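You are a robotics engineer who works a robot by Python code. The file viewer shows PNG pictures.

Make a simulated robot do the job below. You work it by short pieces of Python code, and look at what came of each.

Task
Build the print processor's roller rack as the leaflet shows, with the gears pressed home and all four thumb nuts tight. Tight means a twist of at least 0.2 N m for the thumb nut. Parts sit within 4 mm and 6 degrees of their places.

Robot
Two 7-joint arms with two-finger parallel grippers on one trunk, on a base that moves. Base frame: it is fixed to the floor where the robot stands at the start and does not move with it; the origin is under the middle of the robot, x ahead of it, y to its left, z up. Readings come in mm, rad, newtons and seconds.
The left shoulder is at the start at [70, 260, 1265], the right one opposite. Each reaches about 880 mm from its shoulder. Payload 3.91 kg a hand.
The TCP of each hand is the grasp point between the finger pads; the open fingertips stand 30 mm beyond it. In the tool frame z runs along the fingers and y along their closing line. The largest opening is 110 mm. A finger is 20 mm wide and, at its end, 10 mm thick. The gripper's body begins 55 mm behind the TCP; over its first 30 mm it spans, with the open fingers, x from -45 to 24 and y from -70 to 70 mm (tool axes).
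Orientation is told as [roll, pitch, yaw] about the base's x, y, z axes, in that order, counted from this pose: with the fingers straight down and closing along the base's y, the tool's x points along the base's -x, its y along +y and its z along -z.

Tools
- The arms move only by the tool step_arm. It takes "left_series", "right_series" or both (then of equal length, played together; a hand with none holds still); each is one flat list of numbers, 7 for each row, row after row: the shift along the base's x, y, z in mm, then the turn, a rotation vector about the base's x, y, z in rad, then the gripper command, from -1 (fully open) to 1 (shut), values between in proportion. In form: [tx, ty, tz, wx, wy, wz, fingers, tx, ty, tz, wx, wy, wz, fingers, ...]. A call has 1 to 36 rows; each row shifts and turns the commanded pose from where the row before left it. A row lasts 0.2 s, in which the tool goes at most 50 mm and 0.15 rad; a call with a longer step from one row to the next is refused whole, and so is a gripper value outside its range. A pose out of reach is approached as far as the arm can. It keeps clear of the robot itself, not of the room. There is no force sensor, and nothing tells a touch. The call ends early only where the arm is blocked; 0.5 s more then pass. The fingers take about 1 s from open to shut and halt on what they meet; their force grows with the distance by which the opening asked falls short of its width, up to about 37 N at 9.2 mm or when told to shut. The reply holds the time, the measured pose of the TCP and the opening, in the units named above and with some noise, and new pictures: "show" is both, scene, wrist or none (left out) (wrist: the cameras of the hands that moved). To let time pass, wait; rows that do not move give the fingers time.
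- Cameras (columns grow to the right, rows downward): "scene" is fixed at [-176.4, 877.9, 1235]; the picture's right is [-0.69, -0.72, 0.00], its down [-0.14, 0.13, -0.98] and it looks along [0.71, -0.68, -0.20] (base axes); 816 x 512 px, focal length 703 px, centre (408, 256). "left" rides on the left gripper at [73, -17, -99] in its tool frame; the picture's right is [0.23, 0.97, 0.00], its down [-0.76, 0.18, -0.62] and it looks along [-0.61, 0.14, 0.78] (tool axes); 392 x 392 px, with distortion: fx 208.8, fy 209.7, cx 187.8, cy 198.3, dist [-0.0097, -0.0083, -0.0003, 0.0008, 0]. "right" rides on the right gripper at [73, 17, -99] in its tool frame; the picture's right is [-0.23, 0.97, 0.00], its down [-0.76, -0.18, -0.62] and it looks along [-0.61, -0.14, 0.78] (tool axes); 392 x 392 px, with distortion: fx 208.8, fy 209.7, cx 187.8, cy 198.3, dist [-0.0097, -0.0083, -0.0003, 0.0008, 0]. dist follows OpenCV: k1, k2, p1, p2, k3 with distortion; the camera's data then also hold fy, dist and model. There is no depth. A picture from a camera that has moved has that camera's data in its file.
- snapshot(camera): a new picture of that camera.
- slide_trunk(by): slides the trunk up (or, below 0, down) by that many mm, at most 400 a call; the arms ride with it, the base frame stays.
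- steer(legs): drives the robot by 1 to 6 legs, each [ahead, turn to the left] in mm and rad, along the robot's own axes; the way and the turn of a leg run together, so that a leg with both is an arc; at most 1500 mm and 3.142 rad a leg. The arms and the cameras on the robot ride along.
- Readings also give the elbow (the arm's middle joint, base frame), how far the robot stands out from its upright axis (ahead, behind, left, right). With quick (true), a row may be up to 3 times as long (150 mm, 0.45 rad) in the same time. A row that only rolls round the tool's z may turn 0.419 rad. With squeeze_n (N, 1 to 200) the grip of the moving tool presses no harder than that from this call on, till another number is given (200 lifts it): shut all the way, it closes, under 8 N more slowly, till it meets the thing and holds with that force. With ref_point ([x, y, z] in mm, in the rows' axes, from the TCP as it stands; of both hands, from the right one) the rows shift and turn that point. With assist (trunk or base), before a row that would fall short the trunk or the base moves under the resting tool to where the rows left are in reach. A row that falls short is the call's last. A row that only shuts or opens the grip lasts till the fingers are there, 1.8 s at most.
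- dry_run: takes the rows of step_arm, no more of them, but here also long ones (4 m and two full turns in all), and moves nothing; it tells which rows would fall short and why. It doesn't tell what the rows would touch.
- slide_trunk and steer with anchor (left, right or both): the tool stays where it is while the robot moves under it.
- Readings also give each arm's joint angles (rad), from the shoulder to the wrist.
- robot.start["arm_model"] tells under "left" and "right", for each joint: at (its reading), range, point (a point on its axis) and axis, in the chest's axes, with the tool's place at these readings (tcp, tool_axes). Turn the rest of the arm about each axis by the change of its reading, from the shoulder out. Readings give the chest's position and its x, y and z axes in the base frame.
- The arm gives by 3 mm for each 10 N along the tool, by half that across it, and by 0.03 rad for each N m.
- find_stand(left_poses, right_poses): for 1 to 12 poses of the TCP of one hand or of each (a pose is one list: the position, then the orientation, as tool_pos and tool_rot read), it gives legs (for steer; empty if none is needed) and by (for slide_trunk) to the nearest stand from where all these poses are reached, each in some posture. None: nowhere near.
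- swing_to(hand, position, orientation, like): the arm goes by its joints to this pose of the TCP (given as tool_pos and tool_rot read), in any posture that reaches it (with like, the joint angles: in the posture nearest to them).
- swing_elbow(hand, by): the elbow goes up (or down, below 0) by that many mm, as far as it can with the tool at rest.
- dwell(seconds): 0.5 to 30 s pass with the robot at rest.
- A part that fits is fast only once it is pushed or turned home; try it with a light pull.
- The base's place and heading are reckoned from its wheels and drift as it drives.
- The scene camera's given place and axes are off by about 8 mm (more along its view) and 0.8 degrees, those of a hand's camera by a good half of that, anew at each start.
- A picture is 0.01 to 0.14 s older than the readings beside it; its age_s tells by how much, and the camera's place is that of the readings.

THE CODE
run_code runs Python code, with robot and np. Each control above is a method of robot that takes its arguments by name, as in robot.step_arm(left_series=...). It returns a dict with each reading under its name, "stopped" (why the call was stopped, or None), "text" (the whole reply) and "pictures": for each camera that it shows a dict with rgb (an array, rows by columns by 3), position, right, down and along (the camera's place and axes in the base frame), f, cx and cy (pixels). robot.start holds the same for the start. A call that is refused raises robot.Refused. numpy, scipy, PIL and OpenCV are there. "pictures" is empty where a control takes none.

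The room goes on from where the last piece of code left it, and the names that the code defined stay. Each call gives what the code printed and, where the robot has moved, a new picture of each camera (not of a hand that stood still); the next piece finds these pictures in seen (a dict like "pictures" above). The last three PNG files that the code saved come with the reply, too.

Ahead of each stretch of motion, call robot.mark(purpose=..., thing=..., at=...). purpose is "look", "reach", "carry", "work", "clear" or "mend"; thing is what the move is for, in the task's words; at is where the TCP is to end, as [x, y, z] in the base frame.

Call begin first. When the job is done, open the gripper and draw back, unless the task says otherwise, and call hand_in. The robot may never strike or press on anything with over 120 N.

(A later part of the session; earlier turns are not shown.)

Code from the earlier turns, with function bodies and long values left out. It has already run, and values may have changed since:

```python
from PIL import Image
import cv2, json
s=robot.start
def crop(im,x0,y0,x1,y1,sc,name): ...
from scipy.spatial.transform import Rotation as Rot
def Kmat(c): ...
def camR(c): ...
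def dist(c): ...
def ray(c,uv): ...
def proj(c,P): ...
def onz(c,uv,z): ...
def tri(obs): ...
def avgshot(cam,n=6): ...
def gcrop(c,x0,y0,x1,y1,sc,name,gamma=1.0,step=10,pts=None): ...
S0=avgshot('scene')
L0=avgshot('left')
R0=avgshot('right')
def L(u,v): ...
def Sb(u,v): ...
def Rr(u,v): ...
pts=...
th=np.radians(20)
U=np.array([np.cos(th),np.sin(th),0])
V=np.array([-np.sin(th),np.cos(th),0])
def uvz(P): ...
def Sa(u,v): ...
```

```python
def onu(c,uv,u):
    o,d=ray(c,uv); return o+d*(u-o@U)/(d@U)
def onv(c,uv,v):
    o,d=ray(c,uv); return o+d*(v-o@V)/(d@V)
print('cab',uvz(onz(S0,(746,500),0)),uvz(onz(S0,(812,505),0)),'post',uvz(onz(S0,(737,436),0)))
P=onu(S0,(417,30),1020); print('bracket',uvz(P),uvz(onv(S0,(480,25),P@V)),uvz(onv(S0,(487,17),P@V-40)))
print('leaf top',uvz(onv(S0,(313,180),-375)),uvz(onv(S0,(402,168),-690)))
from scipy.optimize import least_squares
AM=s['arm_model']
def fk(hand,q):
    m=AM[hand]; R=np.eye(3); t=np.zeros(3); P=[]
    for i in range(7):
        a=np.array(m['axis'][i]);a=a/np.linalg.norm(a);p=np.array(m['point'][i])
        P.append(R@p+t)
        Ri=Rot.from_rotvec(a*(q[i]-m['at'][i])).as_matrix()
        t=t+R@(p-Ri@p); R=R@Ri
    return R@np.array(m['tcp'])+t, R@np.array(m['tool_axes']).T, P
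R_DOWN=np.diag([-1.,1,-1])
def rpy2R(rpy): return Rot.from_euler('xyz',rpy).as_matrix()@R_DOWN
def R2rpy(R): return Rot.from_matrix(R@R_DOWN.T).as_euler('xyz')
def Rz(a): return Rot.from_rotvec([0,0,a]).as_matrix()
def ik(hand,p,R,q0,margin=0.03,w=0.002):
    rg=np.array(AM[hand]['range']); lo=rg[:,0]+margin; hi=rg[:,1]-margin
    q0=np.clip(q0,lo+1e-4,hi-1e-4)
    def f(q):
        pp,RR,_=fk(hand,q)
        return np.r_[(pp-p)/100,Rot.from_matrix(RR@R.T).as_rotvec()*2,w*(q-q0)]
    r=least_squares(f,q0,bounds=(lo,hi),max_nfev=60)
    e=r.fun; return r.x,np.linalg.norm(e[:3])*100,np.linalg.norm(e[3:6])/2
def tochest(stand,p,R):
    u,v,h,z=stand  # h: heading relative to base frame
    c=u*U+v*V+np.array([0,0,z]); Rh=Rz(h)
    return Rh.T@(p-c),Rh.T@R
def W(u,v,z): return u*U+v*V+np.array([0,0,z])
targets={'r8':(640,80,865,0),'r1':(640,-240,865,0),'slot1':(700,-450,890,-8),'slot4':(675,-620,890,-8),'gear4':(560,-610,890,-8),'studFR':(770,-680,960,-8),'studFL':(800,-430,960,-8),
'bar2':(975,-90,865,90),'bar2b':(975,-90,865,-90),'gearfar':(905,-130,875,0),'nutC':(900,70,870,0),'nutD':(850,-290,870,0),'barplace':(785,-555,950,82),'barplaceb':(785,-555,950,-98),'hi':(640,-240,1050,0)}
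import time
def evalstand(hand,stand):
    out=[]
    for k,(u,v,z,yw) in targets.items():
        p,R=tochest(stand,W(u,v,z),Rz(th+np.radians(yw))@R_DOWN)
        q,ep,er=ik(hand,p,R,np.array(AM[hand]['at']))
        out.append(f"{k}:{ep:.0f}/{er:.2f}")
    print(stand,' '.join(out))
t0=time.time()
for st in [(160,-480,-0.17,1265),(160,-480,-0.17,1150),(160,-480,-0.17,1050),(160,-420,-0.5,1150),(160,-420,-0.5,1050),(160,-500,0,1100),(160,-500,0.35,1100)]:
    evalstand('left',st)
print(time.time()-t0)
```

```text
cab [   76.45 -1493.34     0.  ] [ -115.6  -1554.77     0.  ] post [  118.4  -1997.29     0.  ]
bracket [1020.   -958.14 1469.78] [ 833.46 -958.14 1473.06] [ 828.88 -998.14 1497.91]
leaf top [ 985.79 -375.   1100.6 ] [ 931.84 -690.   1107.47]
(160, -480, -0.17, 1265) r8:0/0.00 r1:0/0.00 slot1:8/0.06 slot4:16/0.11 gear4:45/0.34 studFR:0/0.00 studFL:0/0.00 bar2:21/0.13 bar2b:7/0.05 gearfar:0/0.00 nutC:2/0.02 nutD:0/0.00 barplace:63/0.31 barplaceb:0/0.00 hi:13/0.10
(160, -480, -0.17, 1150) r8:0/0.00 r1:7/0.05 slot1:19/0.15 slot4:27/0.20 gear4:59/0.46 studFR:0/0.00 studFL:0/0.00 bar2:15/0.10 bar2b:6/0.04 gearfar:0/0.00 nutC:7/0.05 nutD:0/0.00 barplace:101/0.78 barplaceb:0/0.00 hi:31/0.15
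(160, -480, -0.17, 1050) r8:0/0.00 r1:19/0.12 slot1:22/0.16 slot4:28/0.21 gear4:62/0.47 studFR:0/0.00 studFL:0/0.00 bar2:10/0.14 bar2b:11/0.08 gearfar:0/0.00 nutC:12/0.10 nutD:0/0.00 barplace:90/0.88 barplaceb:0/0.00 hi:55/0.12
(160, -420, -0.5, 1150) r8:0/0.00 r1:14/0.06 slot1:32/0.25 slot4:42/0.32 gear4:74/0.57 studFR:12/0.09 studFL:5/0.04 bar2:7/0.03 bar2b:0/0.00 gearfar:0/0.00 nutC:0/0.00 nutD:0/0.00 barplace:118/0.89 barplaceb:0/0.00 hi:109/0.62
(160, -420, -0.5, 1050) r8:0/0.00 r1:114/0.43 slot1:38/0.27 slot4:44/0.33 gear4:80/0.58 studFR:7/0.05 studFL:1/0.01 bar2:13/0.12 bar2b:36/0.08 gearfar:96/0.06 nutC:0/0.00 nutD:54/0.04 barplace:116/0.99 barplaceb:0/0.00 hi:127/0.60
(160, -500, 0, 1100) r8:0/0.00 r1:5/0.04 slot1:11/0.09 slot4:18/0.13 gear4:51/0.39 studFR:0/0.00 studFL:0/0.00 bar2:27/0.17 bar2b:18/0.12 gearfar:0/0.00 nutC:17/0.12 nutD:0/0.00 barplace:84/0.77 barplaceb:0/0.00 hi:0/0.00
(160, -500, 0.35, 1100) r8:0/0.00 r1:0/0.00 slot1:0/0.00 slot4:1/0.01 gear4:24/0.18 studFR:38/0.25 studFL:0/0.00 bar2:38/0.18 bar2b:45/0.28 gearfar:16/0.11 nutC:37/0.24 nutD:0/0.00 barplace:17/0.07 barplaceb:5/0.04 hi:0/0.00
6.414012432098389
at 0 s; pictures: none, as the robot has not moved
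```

```python
MOD={}
for h in ('left','right'):
    m=AM[h]; ax=np.array(m['axis']); ax/=np.linalg.norm(ax,axis=1)[:,None]
    Kx=[np.array([[0,-a[2],a[1]],[a[2],0,-a[0]],[-a[1],a[0],0]]) for a in ax]
    T=np.array(m['tool_axes']).T; u_,s_,vt_=np.linalg.svd(T)
    MOD[h]=dict(ax=ax,pt=np.array(m['point']),at=np.array(m['at']),K=Kx,K2=[k@k for k in Kx],tcp=np.array(m['tcp']),T=u_@vt_,rg=np.array(m['range']))
I3=np.eye(3)
def fkj(h,q):
    m=MOD[h];R=I3;t=np.zeros(3);P=np.zeros((7,3));A=np.zeros((7,3));d=q-m['at'];sn=np.sin(d);cs=1-np.cos(d)
    for i in range(7):
        p=m['pt'][i];P[i]=R@p+t;A[i]=R@m['ax'][i]
        Ri=I3+sn[i]*m['K'][i]+cs[i]*m['K2'][i]
        t=t+R@(p-Ri@p);R=R@Ri
    tcp=R@m['tcp']+t
    J=np.vstack([np.cross(A,tcp-P).T/300,A.T])
    return tcp,R@m['T'],P,J
def rv(R):
    return cv2.Rodrigues(R)[0].ravel()
def ik2(h,p,R,q0,margin=0.03,it=60):
    m=MOD[h];lo=m['rg'][:,0]+margin;hi=m['rg'][:,1]-margin;q=np.clip(q0,lo,hi)
    for k in range(it):
        t,RR,P,J=fkj(h,q);e=np.r_[(p-t)/300,rv(R@RR.T)]
        if np.abs(e).max()<5e-4:break
        free=np.ones(7,bool)
        for _ in range(4):
            Jf=J*free; dq=Jf.T@np.linalg.solve(Jf@Jf.T+1e-3*np.eye(6),e)
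            bad=free&(((q<=lo+1e-9)&(dq<0))|((q>=hi-1e-9)&(dq>0)))
            if not bad.any():break
            free&=~bad
        dq*=min(1,0.4/(np.abs(dq).max()+1e-9)); q=np.clip(q+dq,lo,hi)
    return q,np.linalg.norm(e[:3])*300,np.linalg.norm(e[3:])
rng=np.random.default_rng(0)
def allik(h,p,R,n=12,margin=0.03):
    m=MOD[h];out=[]
    for i in range(n):
        q,ep,er=ik2(h,p,R,rng.uniform(m['rg'][:,0],m['rg'][:,1]),margin)
        if ep<1 and er<0.005: out.append(q)
    return out
t0=time.time()
for (x,y,z) in [(450,260,-350),(450,0,-350),(450,-100,-350),(450,550,-350),(620,260,-250),(450,260,-200)]:
    print((x,y,z))
    for yw in range(-180,180,45):
        sols=allik('left',np.array([x,y,z],float),Rz(np.radians(yw))@R_DOWN,16)
        if sols:
            S=np.array(sols); 
            mg=np.minimum(S-MOD['left']['rg'][:,0],MOD['left']['rg'][:,1]-S).min(1)
            b=S[mg.argmax()]
            print('  ',yw,len(sols),b,'elbow',fkj('left',b)[2][3].round(0), 'j7',S[:,6].min().round(2),S[:,6].max().round(2))
        else: print('  ',yw,0)
print(time.time()-t0)
```

```text
(450, 260, -350)
   -180 1 [ 1.75  0.59 -2.2   2.03 -1.03 -0.09 -0.21] elbow [395. 451.  40.] j7 -0.21 -0.21
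   -135 3 [ 1.83  0.54 -2.36  2.03 -0.89 -0.07  0.6 ] elbow [401. 434.  65.] j7 0.51 0.63
   -90 3 [ 1.63  0.65 -2.01  2.01 -1.19 -0.12  1.33] elbow [388. 466.   7.] j7 1.3 1.33
   -45 3 [ 1.86  0.51 -2.41  2.04 -0.84 -0.06  2.18] elbow [403. 427.  74.] j7 2.09 2.18
   0 3 [ 1.55  0.68 -1.86  2.01 -1.3  -0.15  2.88] elbow [383. 473. -17.] j7 2.87 2.97
   45 1 [ 1.91  0.45 -2.54  2.04 -0.72 -0.04 -2.51] elbow [407. 407.  94.] j7 -2.51 -2.51
   90 1 [ 1.75  0.59 -2.22  2.03 -1.02 -0.09 -1.78] elbow [396. 450.  42.] j7 -1.78 -1.78
   135 2 [ 1.72  0.61 -2.16  2.02 -1.06 -0.1  -1.  ] elbow [394. 455.  33.] j7 -1.04 -1.0
(450, 0, -350)
   -180 3 [ 1.59 -0.03 -1.91  1.67 -1.23 -0.02  0.12] elbow [447. 220.  -4.] j7 0.07 0.12
   -135 4 [ 1.56 -0.02 -1.88  1.66 -1.27 -0.04  0.89] elbow [447. 223. -12.] j7 0.85 1.2
   -90 3 [ 1.89 -0.22 -2.4   1.74 -0.65  0.18  1.91] elbow [423. 157.  93.] j7 1.63 1.91
   -45 3 [ 1.64 -0.05 -1.99  1.68 -1.14  0.02  2.5 ] elbow [446. 214.  14.] j7 2.44 2.61
   0 1 [ 1.86 -0.19 -2.35  1.73 -0.71  0.16 -2.83] elbow [428. 167.  85.] j7 -2.83 -2.83
   45 2 [ 1.62 -0.04 -1.96  1.68 -1.17  0.01 -2.22] elbow [447. 216.   7.] j7 -2.24 -2.22
   90 0
   135 4 [ 1.9  -0.23 -2.42  1.74 -0.61  0.19 -0.44] elbow [421. 153.  97.] j7 -0.73 -0.37
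(450, -100, -350)
   -180 5 [ 1.66 -0.33 -2.05  1.38 -1.09  0.18  0.16] elbow [419. 113.  17.] j7 -0.02 0.25
   -135 2 [ 1.46 -0.27 -1.74  1.28 -1.41 -0.06  0.77] elbow [423. 129. -43.] j7 0.77 1.04
   -90 1 [ 1.47 -0.27 -1.75  1.28 -1.4  -0.05  1.56] elbow [423. 128. -42.] j7 1.56 1.56
   -45 2 [ 1.71 -0.35 -2.12  1.4  -1.    0.22  2.56] elbow [415. 106.  31.] j7 2.33 2.56
   0 4 [ 1.75 -0.37 -2.19  1.42 -0.91  0.27 -2.89] elbow [411.  99.  44.] j7 -2.97 -2.89
   45 2 [ 1.72 -0.35 -2.14  1.4  -0.98  0.23 -2.14] elbow [415. 105.  34.] j7 -2.38 -2.14
   90 5 [ 1.57 -0.3  -1.91  1.34 -1.24  0.08 -1.5 ] elbow [423. 122.  -9.] j7 -1.59 -1.32
   135 3 [ 1.54 -0.29 -1.86  1.32 -1.3   0.04 -0.74] elbow [424. 125. -21.] j7 -0.74 -0.53
(450, 550, -350)
   -180 10 [ 1.64  1.19 -1.99  1.59 -1.21  0.02 -1.18] elbow [236. 601.  -1.] j7 -1.26 -0.06
   -135 9 [1.75 0.19 2.17 1.63 0.93 0.14 0.55] elbow [434. 355.  50.] j7 -0.47 0.74
   -90 6 [1.85 0.25 2.32 1.66 0.73 0.2  1.25] elbow [423. 377.  78.] j7 0.31 1.25
   -45 10 [ 1.75  1.17 -2.17  1.6  -1.14  0.06  1.21] elbow [241. 599.  13.] j7 1.1 2.0
   0 5 [ 1.68  1.18 -2.07  1.59 -1.18  0.03  1.97] elbow [238. 600.   5.] j7 1.88 2.7
   45 5 [-1.11  2.12  0.42  1.65 -0.81  0.18  2.91] elbow [269. 576.  68.] j7 -2.4 2.96
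   90 8 [ 1.88  1.13 -2.4   1.62 -1.02  0.11 -2.67] elbow [250. 593.  34.] j7 -2.67 -1.66
   135 8 [ 1.69  0.15  2.07  1.62  1.05  0.1  -0.97] elbow [439. 343.  30.] j7 -1.89 -0.97
(620, 260, -250)
   -180 3 [ 1.78  0.41 -1.99  1.28 -1.31  0.28 -0.71] elbow [422. 386.  63.] j7 -0.71 0.59
   -135 6 [ 1.83  0.39 -2.1   1.31 -1.21  0.34  0.12] elbow [421. 381.  79.] j7 0.02 1.39
   -90 6 [ 1.86  0.38 -2.16  1.32 -1.17  0.37  0.93] elbow [420. 378.  85.] j7 0.8 2.13
   -45 7 [ 1.84  0.39 -2.12  1.31 -1.2   0.35  1.7 ] elbow [421. 380.  81.] j7 1.59 2.89
   0 8 [ 1.91  0.36 -2.28  1.35 -1.06  0.43  2.56] elbow [419. 370. 101.] j7 -2.71 2.71
   45 2 [ 2.    0.28 -2.53  1.41 -0.79  0.53 -2.79] elbow [415. 347. 131.] j7 -2.97 -2.79
   90 2 [ 1.75  0.42 -1.91  1.26 -1.36  0.24 -2.31] elbow [423. 388.  54.] j7 -2.34 -2.31
   135 7 [ 1.92 -0.35  2.31  1.36  1.03  0.44 -0.22] elbow [418. 152. 104.] j7 -1.56 -0.18
(450, 260, -200)
   -180 5 [ 1.93  0.69 -1.85  2.14 -1.38  0.21 -0.14] elbow [363. 478. 102.] j7 -0.14 -0.12
   -135 4 [ 2.29  0.49 -2.47  2.16 -0.83  0.27  0.69] elbow [343. 422. 208.] j7 0.65 0.69
   -90 3 [ 2.25  0.54 -2.38  2.16 -0.92  0.26  1.47] elbow [346. 435. 193.] j7 1.46 1.47
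   -45 0
   0 0
   45 2 [ 2.29  0.5  -2.46  2.16 -0.84  0.27 -2.45] elbow [344. 424. 206.] j7 -2.5 -2.45
   90 4 [ 1.95  0.69 -1.88  2.14 -1.36  0.21 -1.71] elbow [362. 477. 107.] j7 -1.71 -1.69
   135 3 [ 2.03  0.66 -2.01  2.15 -1.25  0.22 -0.92] elbow [358. 470. 130.] j7 -0.93 -0.9
9.033718347549438
at 0 s; pictures: none, as the robot has not moved
```

```python
targets={'r8':(640,80,865,180),'r8hi':(640,80,1020,180),'r1':(640,-240,865,180),'slot1':(700,-450,890,172),'slot4':(675,-620,890,172),'slot4hi':(675,-620,1020,172),'gear4':(540,-610,890,172),'gear1':(560,-430,890,172),'studFR':(775,-680,960,172),'studFRhi':(775,-680,1020,172),'studFL':(805,-430,960,172),'studNR':(580,-650,960,172),
'bar2':(975,-90,865,270),'bar2hi':(975,-90,930,270),'gearfar':(905,-60,875,180),'guidefar':(940,-170,880,270),'nutC':(900,70,870,180),'nutChi':(900,70,950,180),'barplace':(785,-555,950,262)}
def evalstand(hand,stand,verbose=True):
    out=[];tot=0
    for k,(u,v,z,yw) in targets.items():
        p,R=tochest(stand,W(u,v,z),Rz(th+np.radians(yw))@R_DOWN)
        q,ep,er=ik2(hand,p,R,np.array([1.75,0.5,-2.2,1.6,-1.0,0,0.5]),0.08,40)
        if ep>1 or er>0.005: out.append(f"{k}:{ep:.0f}/{er:.2f}"); tot+=ep+300*er
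    return tot,out
res=[]
for v in (-380,-440,-500,-560):
  for hd in (-10,-25,-40,-55):
    for z in (1080,1160,1240):
        st=(160,v,np.radians(20+hd),z); tot,out=evalstand('left',st); res.append((tot,v,hd,z,out))
res.sort(key=lambda r:r[0])
for r in res[:14]: print(r)
```

```text
(0, -380, -40, 1240, [])
(np.float64(31.497853197976024), -440, -40, 1240, ['gear1:20/0.04'])
(np.float64(61.00235936510332), -380, -40, 1160, ['r1:22/0.04', 'gear1:16/0.03'])
(np.float64(96.92745858289824), -440, -55, 1240, ['gear1:60/0.10', 'nutC:4/0.01'])
(np.float64(104.86437384931926), -500, -40, 1240, ['gear1:41/0.07', 'bar2:1/0.00', 'bar2hi:9/0.03', 'nutChi:11/0.04'])
(np.float64(106.19773107480435), -440, -40, 1160, ['r1:20/0.04', 'gear1:46/0.09'])
(np.float64(118.7320499885244), -380, -25, 1240, ['studFR:20/0.06', 'studFRhi:19/0.06', 'bar2:13/0.05', 'bar2hi:8/0.03'])
(np.float64(122.46412048176558), -440, -25, 1240, ['bar2:29/0.08', 'bar2hi:25/0.08', 'nutC:4/0.01', 'nutChi:6/0.02'])
(np.float64(131.07175465285462), -380, -55, 1240, ['r8hi:35/0.10', 'r1:6/0.01', 'gear1:37/0.07'])
(np.float64(138.79473132764423), -440, -25, 1160, ['bar2:25/0.08', 'bar2hi:28/0.09', 'nutC:6/0.02', 'nutChi:9/0.03'])
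(np.float64(217.4721238682114), -500, -40, 1160, ['r1:3/0.01', 'gear1:68/0.14', 'bar2:16/0.04', 'bar2hi:23/0.10', 'nutC:11/0.04'])
(np.float64(228.19747692945305), -500, -55, 1240, ['gear4:15/0.03', 'gear1:72/0.12', 'nutC:58/0.05', 'nutChi:17/0.03'])
(np.float64(251.65544132648026), -380, -55, 1160, ['r8hi:51/0.13', 'r1:36/0.07', 'gear1:64/0.13'])
(np.float64(252.7594134065168), -500, -25, 1240, ['bar2:35/0.09', 'bar2hi:35/0.10', 'nutC:33/0.07', 'nutChi:36/0.11'])
at 0 s; pictures: none, as the robot has not moved
```

```python
res=[]
for u in (140,160):
 for v in (-360,-390,-420):
  for hd in (-34,-40,-46):
    for z in (1220,1265):
        st=(u,v,np.radians(20+hd),z); tot,out=evalstand('left',st); res.append((round(float(tot)),u,v,hd,z,out))
res.sort(key=lambda r:r[0])
for r in res[:20]: print(r)
print(W(155,-390,0))
```

```text
(0, 140, -360, -40, 1220, [])
(0, 140, -360, -40, 1265, [])
(0, 140, -360, -46, 1220, [])
(0, 140, -360, -46, 1265, [])
(0, 140, -390, -40, 1220, [])
(0, 140, -390, -40, 1265, [])
(0, 140, -390, -46, 1265, [])
(0, 140, -420, -40, 1265, [])
(0, 160, -360, -40, 1220, [])
(0, 160, -360, -40, 1265, [])
(0, 160, -360, -46, 1265, [])
(0, 160, -390, -34, 1220, [])
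(0, 160, -390, -34, 1265, [])
(0, 160, -390, -40, 1265, [])
(0, 160, -420, -34, 1220, [])
(0, 160, -420, -34, 1265, [])
(0, 160, -420, -40, 1265, [])
(7, 160, -390, -46, 1265, ['gear1:5/0.01'])
(8, 160, -390, -40, 1220, ['gear1:5/0.01'])
(12, 140, -420, -46, 1265, ['gear1:8/0.01'])
[ 279.04 -313.47    0.  ]
at 0 s; pictures: none, as the robot has not moved
```

```python
Pst=W(150,-395,0); a=np.arctan2(Pst[1],Pst[0]); d=np.hypot(*Pst[:2]); hfin=np.radians(-19)
robot.mark(purpose='reach',thing='roller rack and parts board',at=[889,-291,1203])
r=robot.steer(legs=[[0,float(a)],[float(d),0],[0,float(hfin-a)]])
print(r['text'])
S1=avgshot('scene');L1=avgshot('left');R1=avgshot('right')
gcrop(L1,0,0,392,280,4,'a.png',0.8,20)
```

```text
clock: 6.7
left_tool_pos: [891.1, -254.4, 1200.4]
left_tool_rot: [0.0, 0.001, -0.305]
left_opening: 109.9
left_joint angles: [2.178, 0.38, -2.002, 1.461, -1.463, 0.574, 2.56]
left_elbow: [745.6, -56.9, 1461.1]
right_tool_pos: [594.7, -525.9, 1133.4]
right_tool_rot: [-0.002, 0.0, -0.306]
right_opening: 110.2
right_joint angles: [1.957, 0.342, -1.489, 2.339, -1.461, 0.407, -2.677]
right_elbow: [564.0, -766.5, 1406.5]
trunk travel left (down, up): [-775.0, 165.0]
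robot x, y, heading: [278.9, -302.4, -0.307]
stands out: [623.0, 284.0, 456.0, 426.0]
chest position: [279.8, -299.1, 1264.8]
chest axes: [[0.9534, -0.3016, -0.0001], [0.3016, 0.9534, -0.0007], [0.0003, 0.0007, 1.0]]
at 7 s; pictures: scene, right, left, a.png
```

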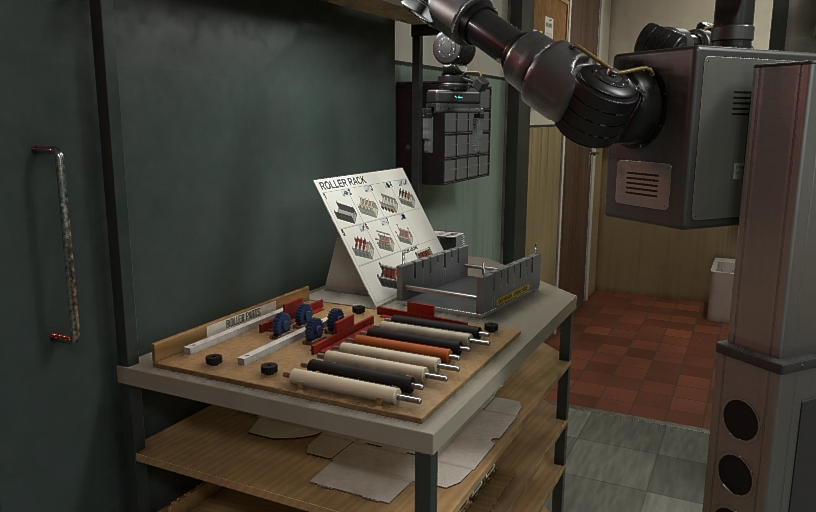

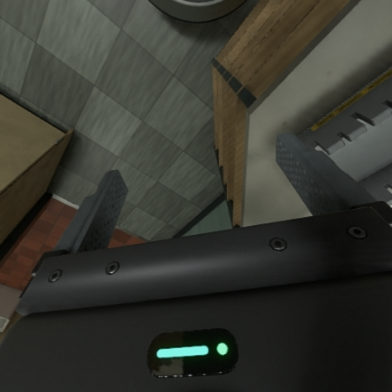

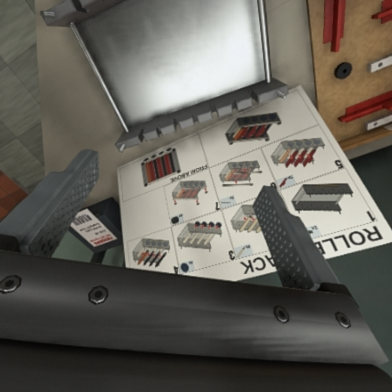

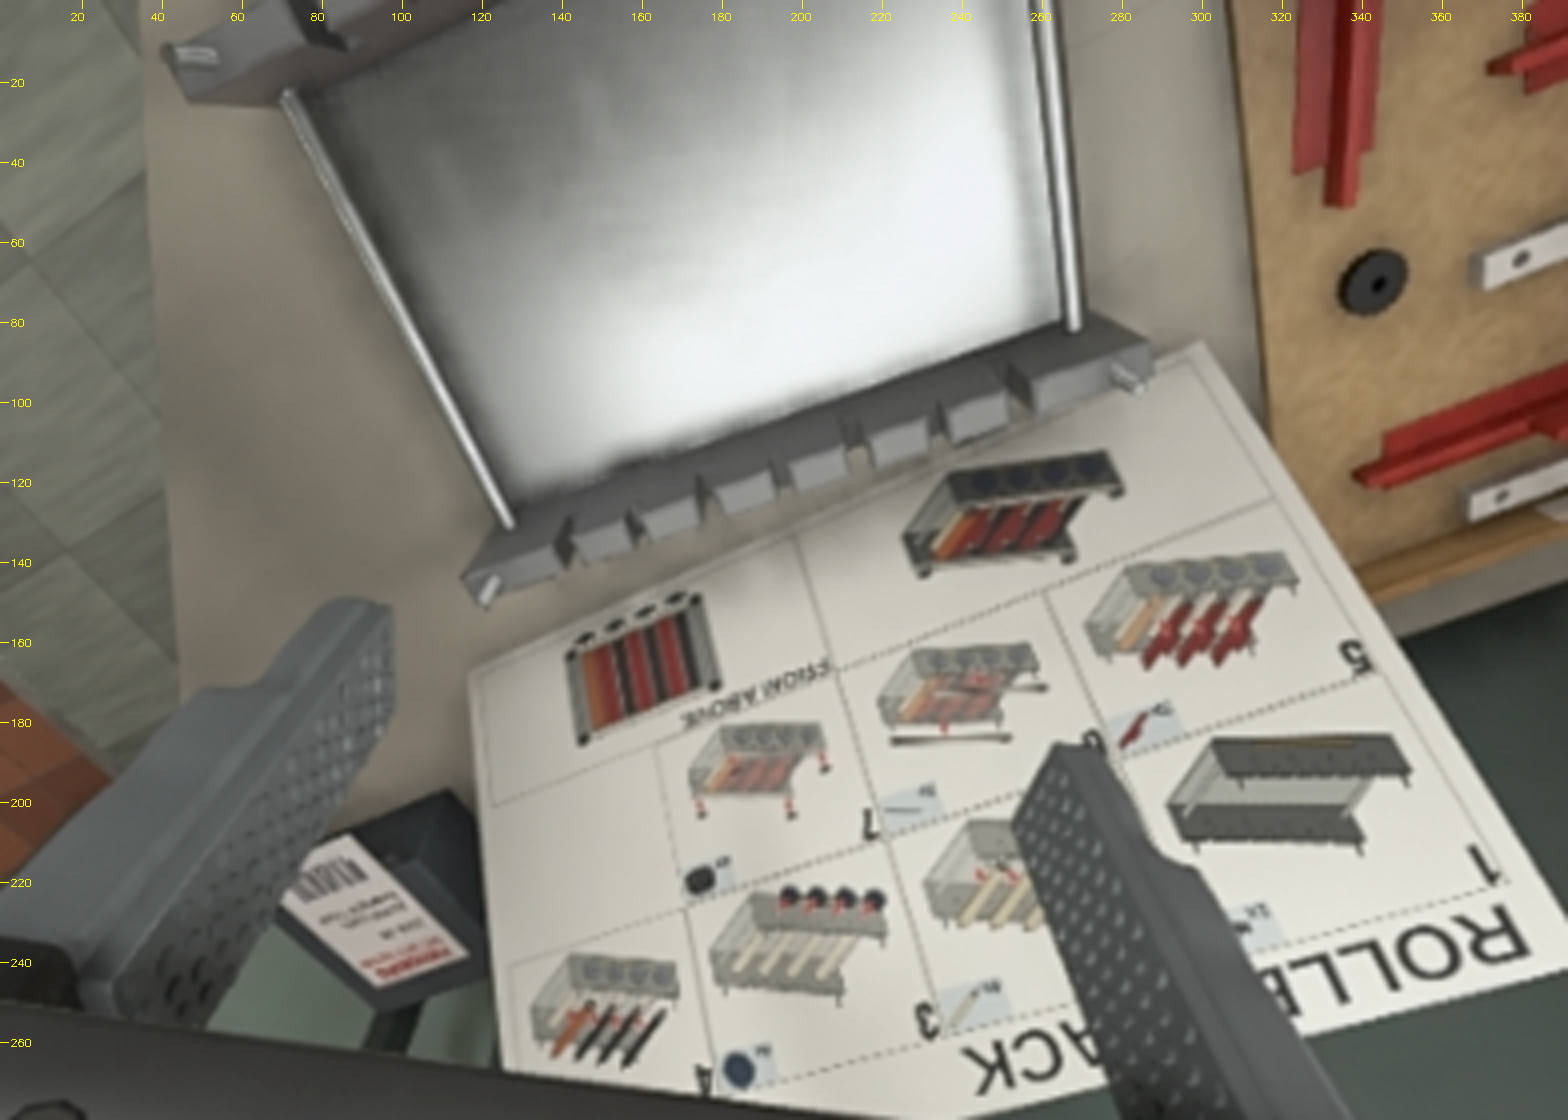

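```python
def L4(u,v): return (u/4-0.5,v/4-0.5)
pp={'leafBL':[(L1,L4(1200,340)),(S1,(376,308))],
'studFLtop':[(L1,L4(1138,388)),(S1,Sa(190,255))],
'studFRtop':[(L1,L4(484,603)),(S1,Sa(668,112))],
'studNRtop':[(L1,L4(178,53)),(S1,Sa(1248,180))],
'nutD':[(L1,L4(1379,284)),(S1,Sb(875,146))],
'rodL':[(L1,L4(1074,326)),(S1,Sa(203,532))],
'rodR':[(L1,L4(510,525)),(S1,Sa(678,362))],
}
for k,o in pp.items():
    P,e=tri(o); print(k,uvz(P),np.round(e,1))
print(uvz(L1['position']))
print('leaf BR',uvz(onz(L1,L4(468,672),842)),'BL',uvz(onz(L1,L4(1200,340),842)))
def rectify(c,O,ex,ey,w,h,sc,gamma=1.0):
    xs,ys=np.meshgrid(np.arange(int(w*sc))/sc,np.arange(int(h*sc))/sc)
    P=O+xs[...,None]*ex+ys[...,None]*ey
    Q=(P-c['position'])@camR(c).T
    x=Q[...,0]/Q[...,2];y=Q[...,1]/Q[...,2];k1,k2,p1,p2,k3=dist(c);r2=x*x+y*y
    f=1+k1*r2+k2*r2*r2
    xd=x*f+2*p1*x*y+p2*(r2+2*x*x);yd=y*f+p1*(r2+2*y*y)+2*p2*x*y
    K=Kmat(c);mu=(K[0,0]*xd+K[0,2]);mv=(K[1,1]*yd+K[1,2])
    bad=(Q[...,2]<=0)|(r2>3);mu[bad]=-9;mv[bad]=-9
    a=cv2.remap(c['rgb'],mu.astype(np.float32),mv.astype(np.float32),cv2.INTER_CUBIC)
    return (255*(a/255.)**gamma).astype(np.uint8)
BL=onz(L1,L4(1200,340),842);BR=onz(L1,L4(468,672),842)
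ex=(BR-BL)/np.linalg.norm(BR-BL); nb=np.cross([0,0,1],ex)
# tilt from left edge
o,d=ray(L1,L4(1560,905)); t=((BL-o)@ex)/(d@ex); Pt=o+t*d; up=(Pt-BL)/np.linalg.norm(Pt-BL); print('up',uvz(up),np.linalg.norm(Pt-BL),uvz(ex))
Image.fromarray(rectify(L1,BL+up*320-ex*10,ex,-up,340,330,4)).save('a.png')
gcrop(R1,240,60,392,230,7,'b.png',0.7,20)
```

```text
leafBL [ 832.79 -353.7   845.65] [9.6 9.6]
studFLtop [ 800.82 -417.62  957.62] [9.3 9.3]
studFRtop [ 775.49 -696.    953.1 ] [7. 7.]
studNRtop [ 581.51 -674.52  949.34] [1.9 1.9]
nutD [ 834.39 -284.89  867.09] [9.3 9.3]
rodL [ 794.11 -415.94  881.74] [7. 7.]
rodR [ 769.57 -697.77  874.69] [5.1 5.1]
[ 681.45 -514.71 1300.3 ]
leaf BR [ 848.95 -788.04  842.  ] BL [ 843.64 -347.66  842.  ]
up [0.48 0.01 0.88] 294.6024443421062 [ 0.01 -1.    0.  ]
at 7 s; pictures: a.png, b.png
```

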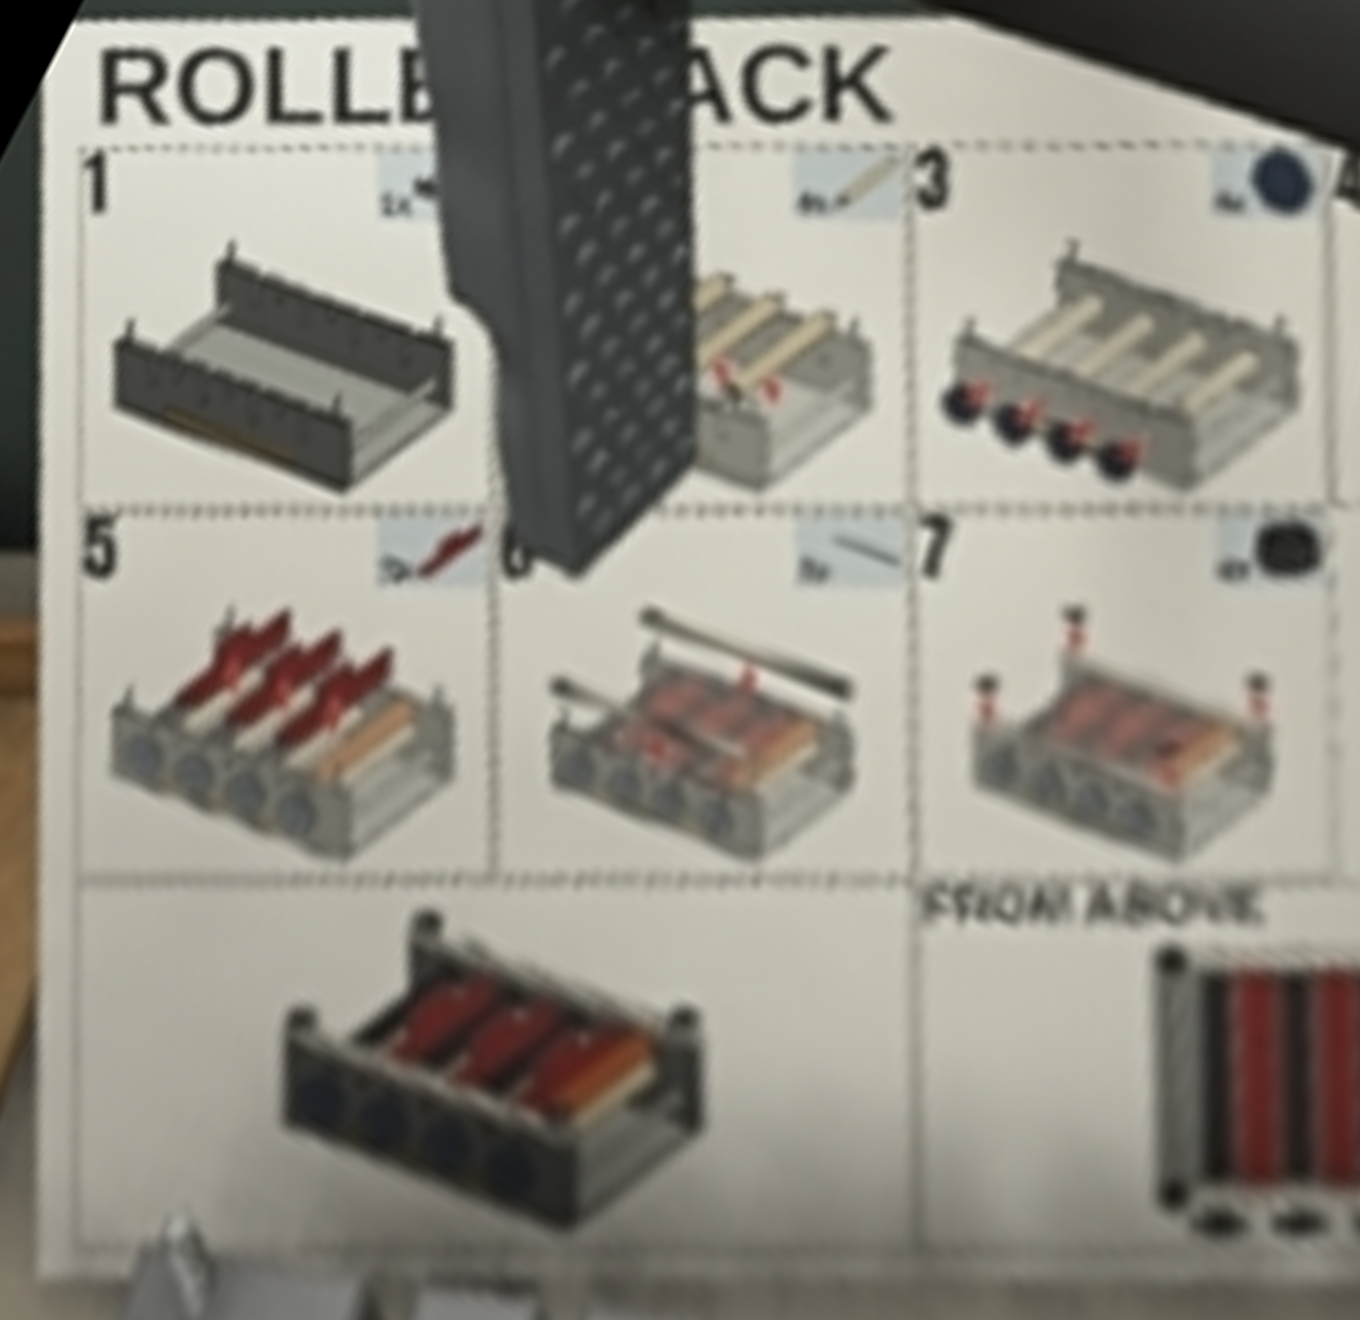

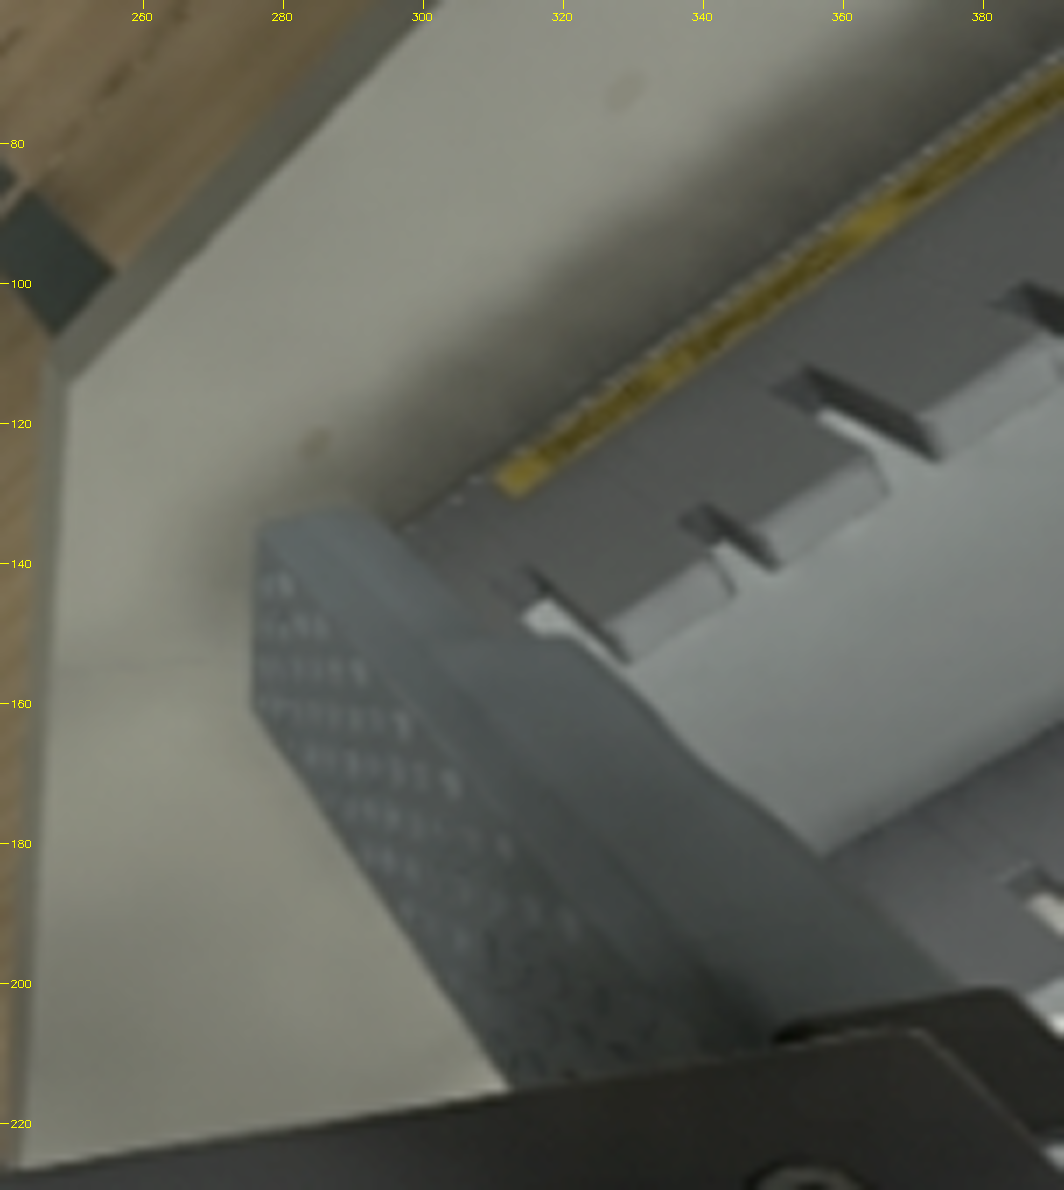

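```python
Image.fromarray(rectify(L1,BL+up*320+ex*200,ex,-up,250,330,4.5)).save('a.png')
gcrop(L1,300,0,392,150,9,'b.png',0.7,20)
gcrop(L1,100,60,300,160,7,'c.png',0.7,20)
```

```text
at 7 s; pictures: a.png, b.png, c.png
```

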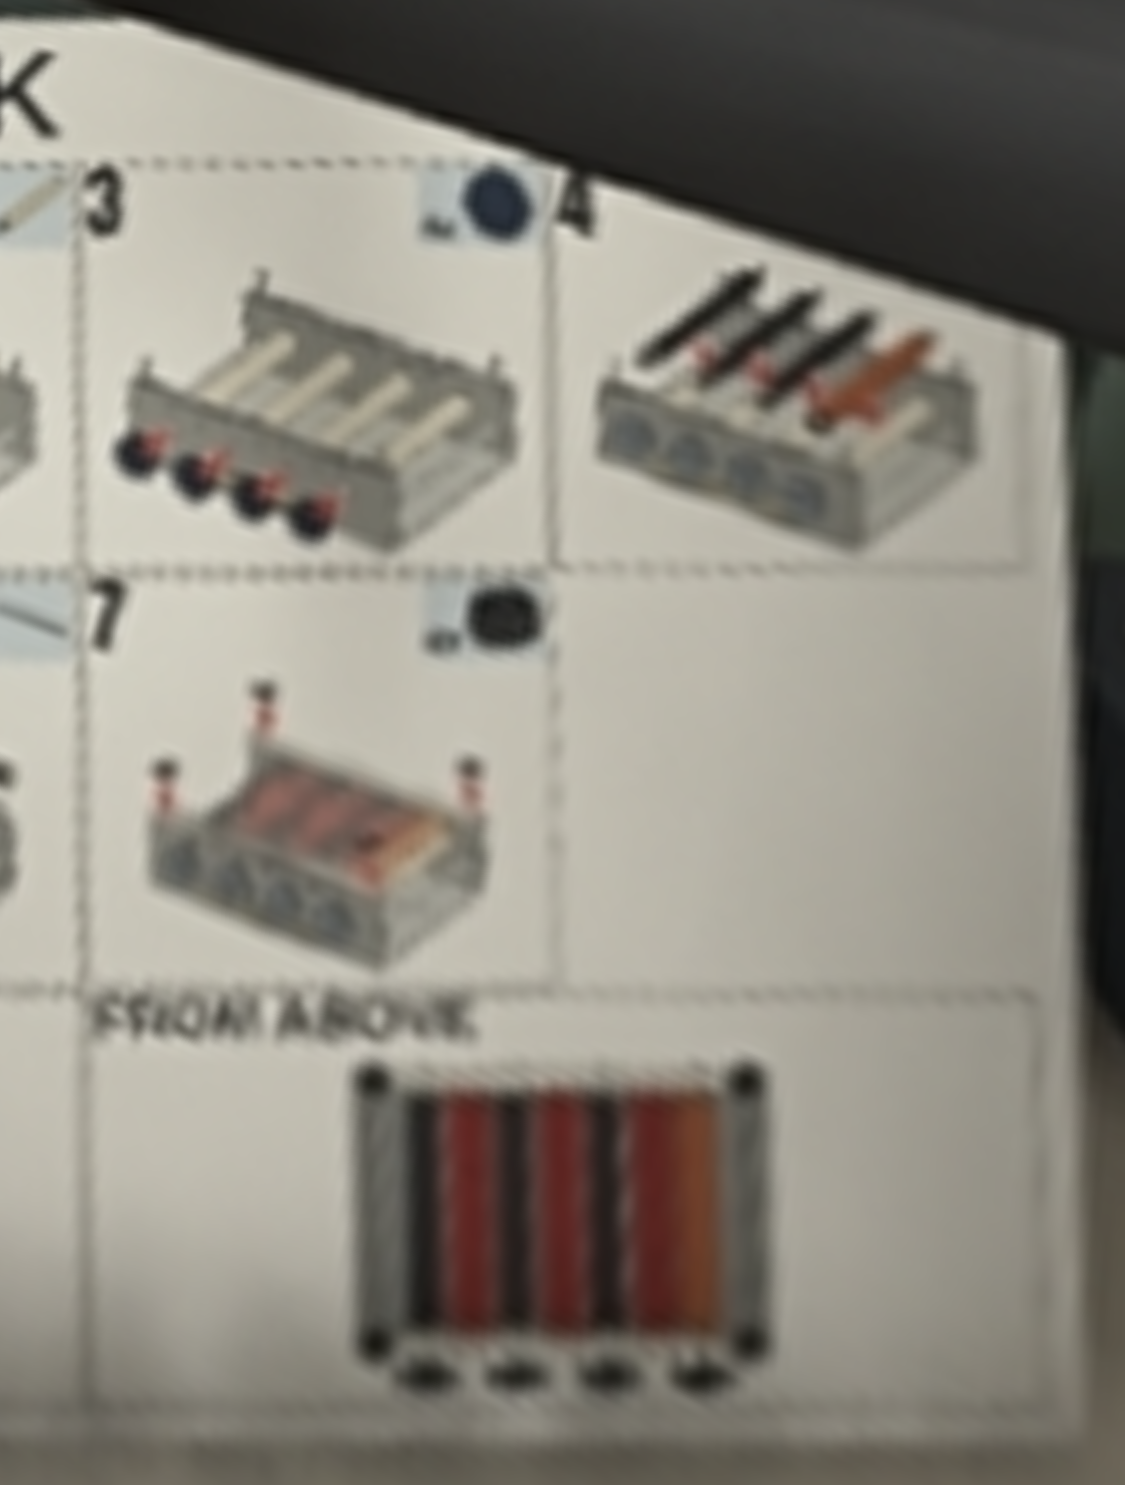

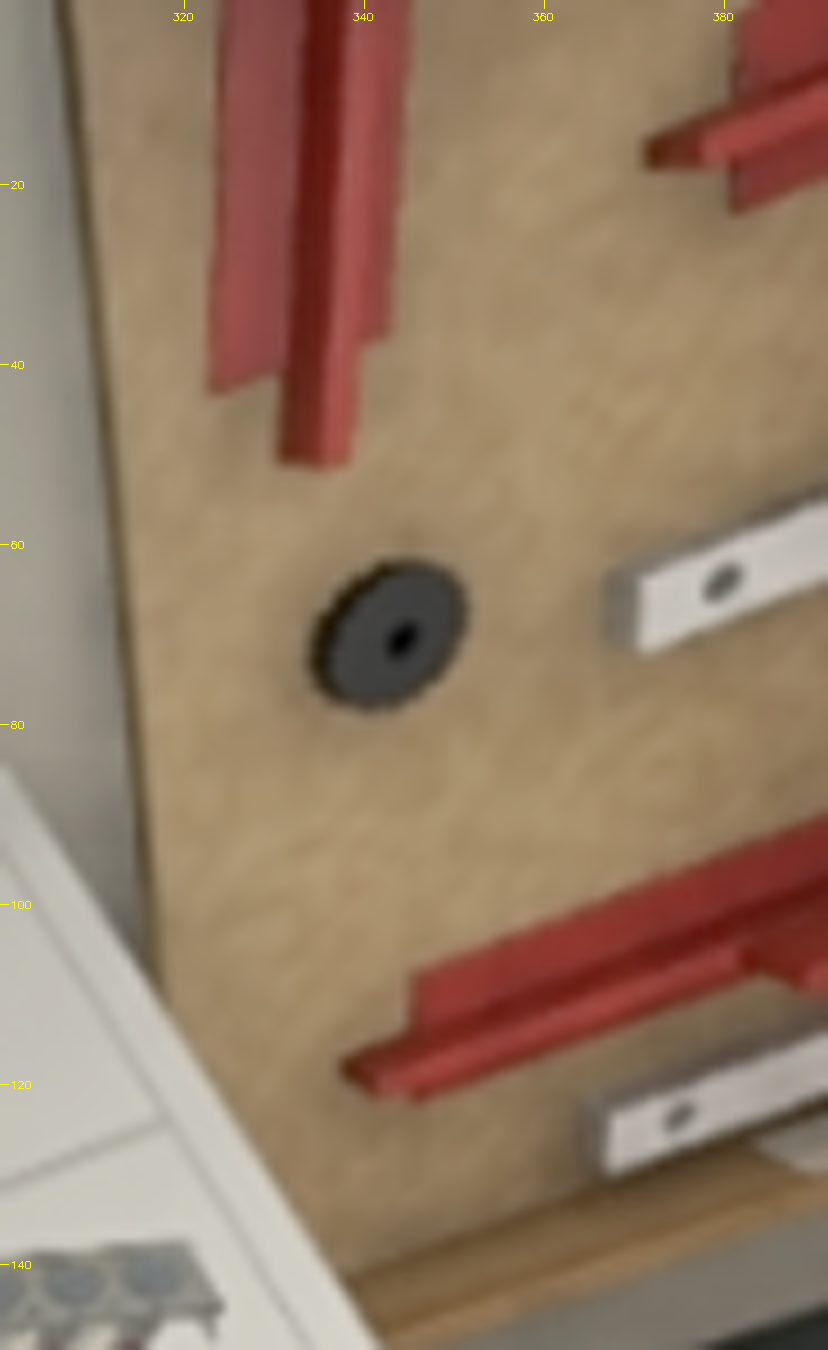

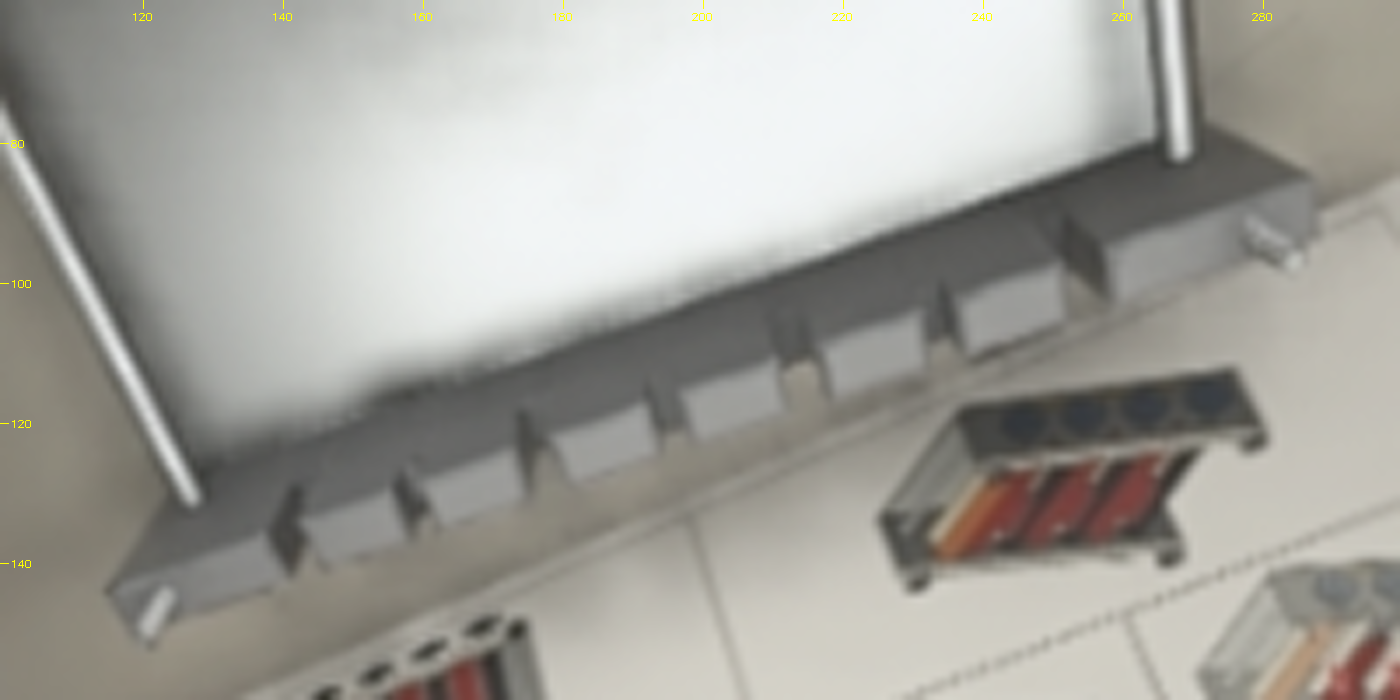

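```python
for i in range(5):
    r=robot.snapshot(camera='left'); c=r['pictures']['left']
    print(list(r.keys()) if i==0 else '', np.array2string(c['position'],precision=3), np.array2string(c['along'],precision=4),c['age_s'], c['rgb'][100,100])
a=robot.snapshot(camera='left')['pictures']['left']['rgb'].astype(float);b=robot.snapshot(camera='left')['pictures']['left']['rgb'].astype(float)
print((a-b).std())
d=robot.dry_run(left_series=[-60,60,-80,0,0,-1.2,-1, -60,60,-40,0,0,-1.25,-1])
print(d)
```

```text
['stopped', 'text', 'taken', 'pictures'] [ 816.4 -250.6 1300.3] [ 0.6196 -0.0482 -0.7834] 0.137 [104  99  86]
 [ 816.4 -250.6 1300.3] [ 0.6196 -0.0482 -0.7834] 0.137 [106 101  89]
 [ 816.4 -250.6 1300.3] [ 0.6196 -0.0482 -0.7834] 0.137 [102  97  85]
 [ 816.4 -250.6 1300.3] [ 0.6196 -0.0482 -0.7834] 0.137 [120 114  99]
 [ 816.4 -250.6 1300.3] [ 0.6196 -0.0482 -0.7834] 0.137 [106 102  88]
3.8193939863116526
{'stopped': None, 'text': 'every row is in reach', 'every row is in reach': '', 'pictures': {}}
at 7 s; pictures: scene
```

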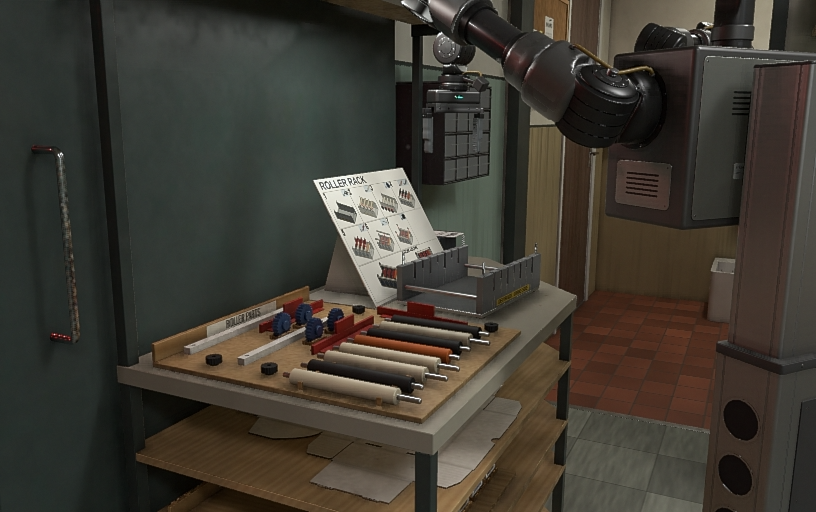

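```python
from scipy.spatial.transform import Slerp
CMD={'left':dict(p=np.array([891.1,-254.4,1201.3]),R=rpy2R([0,0,-0.306]),g=-1.0),
     'right':dict(p=np.array([594.7,-525.9,1133.2]),R=rpy2R([0,0,-0.306]),g=-1.0)}
def G(mm): return float(np.clip(1-2*mm/110.,-1,1))
def RY(deg): return Rz(th+np.radians(deg))@R_DOWN
LAST={}
LOG=[]
def plan(hand,wps,v=45.,w=0.14,ease=True,start=None):
    """wps: list of (p,R,g[,vmax]); returns list of poses per row"""
    c=start or CMD[hand]; p,R,g=c['p'].copy(),c['R'].copy(),c['g']; poses=[]
    for wp in wps:
        p1=p if wp[0] is None else np.array(wp[0],float); R1=R if wp[1] is None else wp[1]; g1=g if wp[2] is None else wp[2]
        vv=wp[3] if len(wp)>3 else v
        r=Rot.from_matrix(R1@R.T).as_rotvec()
        n=max(1,int(np.ceil(max(np.linalg.norm(p1-p)/vv,np.linalg.norm(r)/w)-1e-9)))
        for i in range(1,n+1):
            t=i/n; poses.append((p+(p1-p)*t,Rot.from_rotvec(r*t).as_matrix()@R,g+(g1-g)*t))
        p,R,g=p1,R1,g1
    return poses
def torows(hand,poses,start=None):
    c=start or CMD[hand]; p,R=c['p'],c['R']; rows=[]
    for p1,R1,g in poses:
        rows.append(list(p1-p)+list(Rot.from_matrix(R1@R.T).as_rotvec())+[float(np.clip(g,-1,1))]); p,R=p1,R1
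    return rows
def flat(rows): return [float(x) for r in rows for x in r]
def meas(hand,r=None):
    r=r or LAST['r']; return np.array(r[hand+'_tool_pos'],float),rpy2R(r[hand+'_tool_rot'])
def report(hand,r):
    p,R=meas(hand,r); c=CMD[hand]
    e=uvz(p-c['p']); er=Rot.from_matrix(R@c['R'].T).as_rotvec()
    print(f"{hand} t={r['clock']} at {uvz(p)} err {e} rot-err(mrad) {uvz(er*1000).round(0)} open {r[hand+'_opening']} q {np.array(r[hand+'_joint angles'])} chestz {r['chest position'][2]} stopped {r['stopped']}")
def run(hand,poses,quiet=False,**kw):
    r=None
    for i in range(0,len(poses),36):
        ch=poses[i:i+36]; rows=torows(hand,ch)
        r=robot.step_arm(**{hand+'_series':flat(rows)},**kw)
        LAST['r']=r
        CMD[hand]=dict(p=ch[-1][0].copy(),R=ch[-1][1].copy(),g=ch[-1][2])
        LOG.append((hand,dict(CMD[hand]),r))
        if r['stopped']:
            print('STOPPED',r['text']); report(hand,r); raise RuntimeError('stopped')
    if not quiet: report(hand,r)
    return r
def go(hand,wps,v=45.,w=0.14,**kw): return run(hand,plan(hand,wps,v,w),**kw)
def dry(hand,wps,v=45.,w=0.14):
    rows=torows(hand,plan(hand,wps,1e3,0.5))
    return robot.dry_run(**{hand+'_series':flat(rows[:36])})['text']
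PICS={}
def shot(cam,name,n=6):
    c=avgshot(cam,n); c['cam']=cam
    if cam!='scene':
        c['cmd']=dict(CMD[cam]); c['meas']=meas(cam); c['open']=LAST['r'][cam+'_opening']
    PICS[name]=c; return c
LAST['r']=dict(left_tool_pos=[891.1,-254.4,1200.4],left_tool_rot=[0,0.001,-0.305],left_opening=109.9,right_tool_pos=[594.7,-525.9,1133.4],right_tool_rot=[-0.002,0,-0.306],right_opening=110.2)
shot('left','L1');shot('right','R1')
print(dry('left',[(W(715,-530,1110),RY(-110),-1),(W(720,-530,1050),RY(-187),-1),(W(680,-190,1010),RY(-180),G(50))]))
robot.mark(purpose='look',thing='rack frame, on the way to the first cream roller',at=list(W(720,-530,1050)))
go('left',[(W(715,-530,1110),RY(-110),-1)])
c=shot('left','L2'); gcrop(c,0,0,392,280,4,'a.png',0.8,20)
go('left',[(W(720,-530,1050),RY(-187),-1)])
c=shot('left','L3'); gcrop(c,0,0,392,280,4,'b.png',0.8,20)
```

```text
every row is in reach
left t=9.3 at [ 712.2  -531.12 1108.9 ] err [-2.8  -1.12 -1.1 ] rot-err(mrad) [2. 2. 1.] open 109.9 q [ 2.15  0.42 -2.17  1.78 -1.13  0.45  1.61] chestz 1265.5 stopped None
left t=11.8 at [ 719.38 -532.14 1049.9 ] err [-0.62 -2.14 -0.1 ] rot-err(mrad) [ 1.  4. -2.] open 109.9 q [ 2.03  0.42 -2.2   1.77 -1.07  0.33  0.26] chestz 1267.2 stopped None
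at 12 s; pictures: scene, left, a.png, b.png
```

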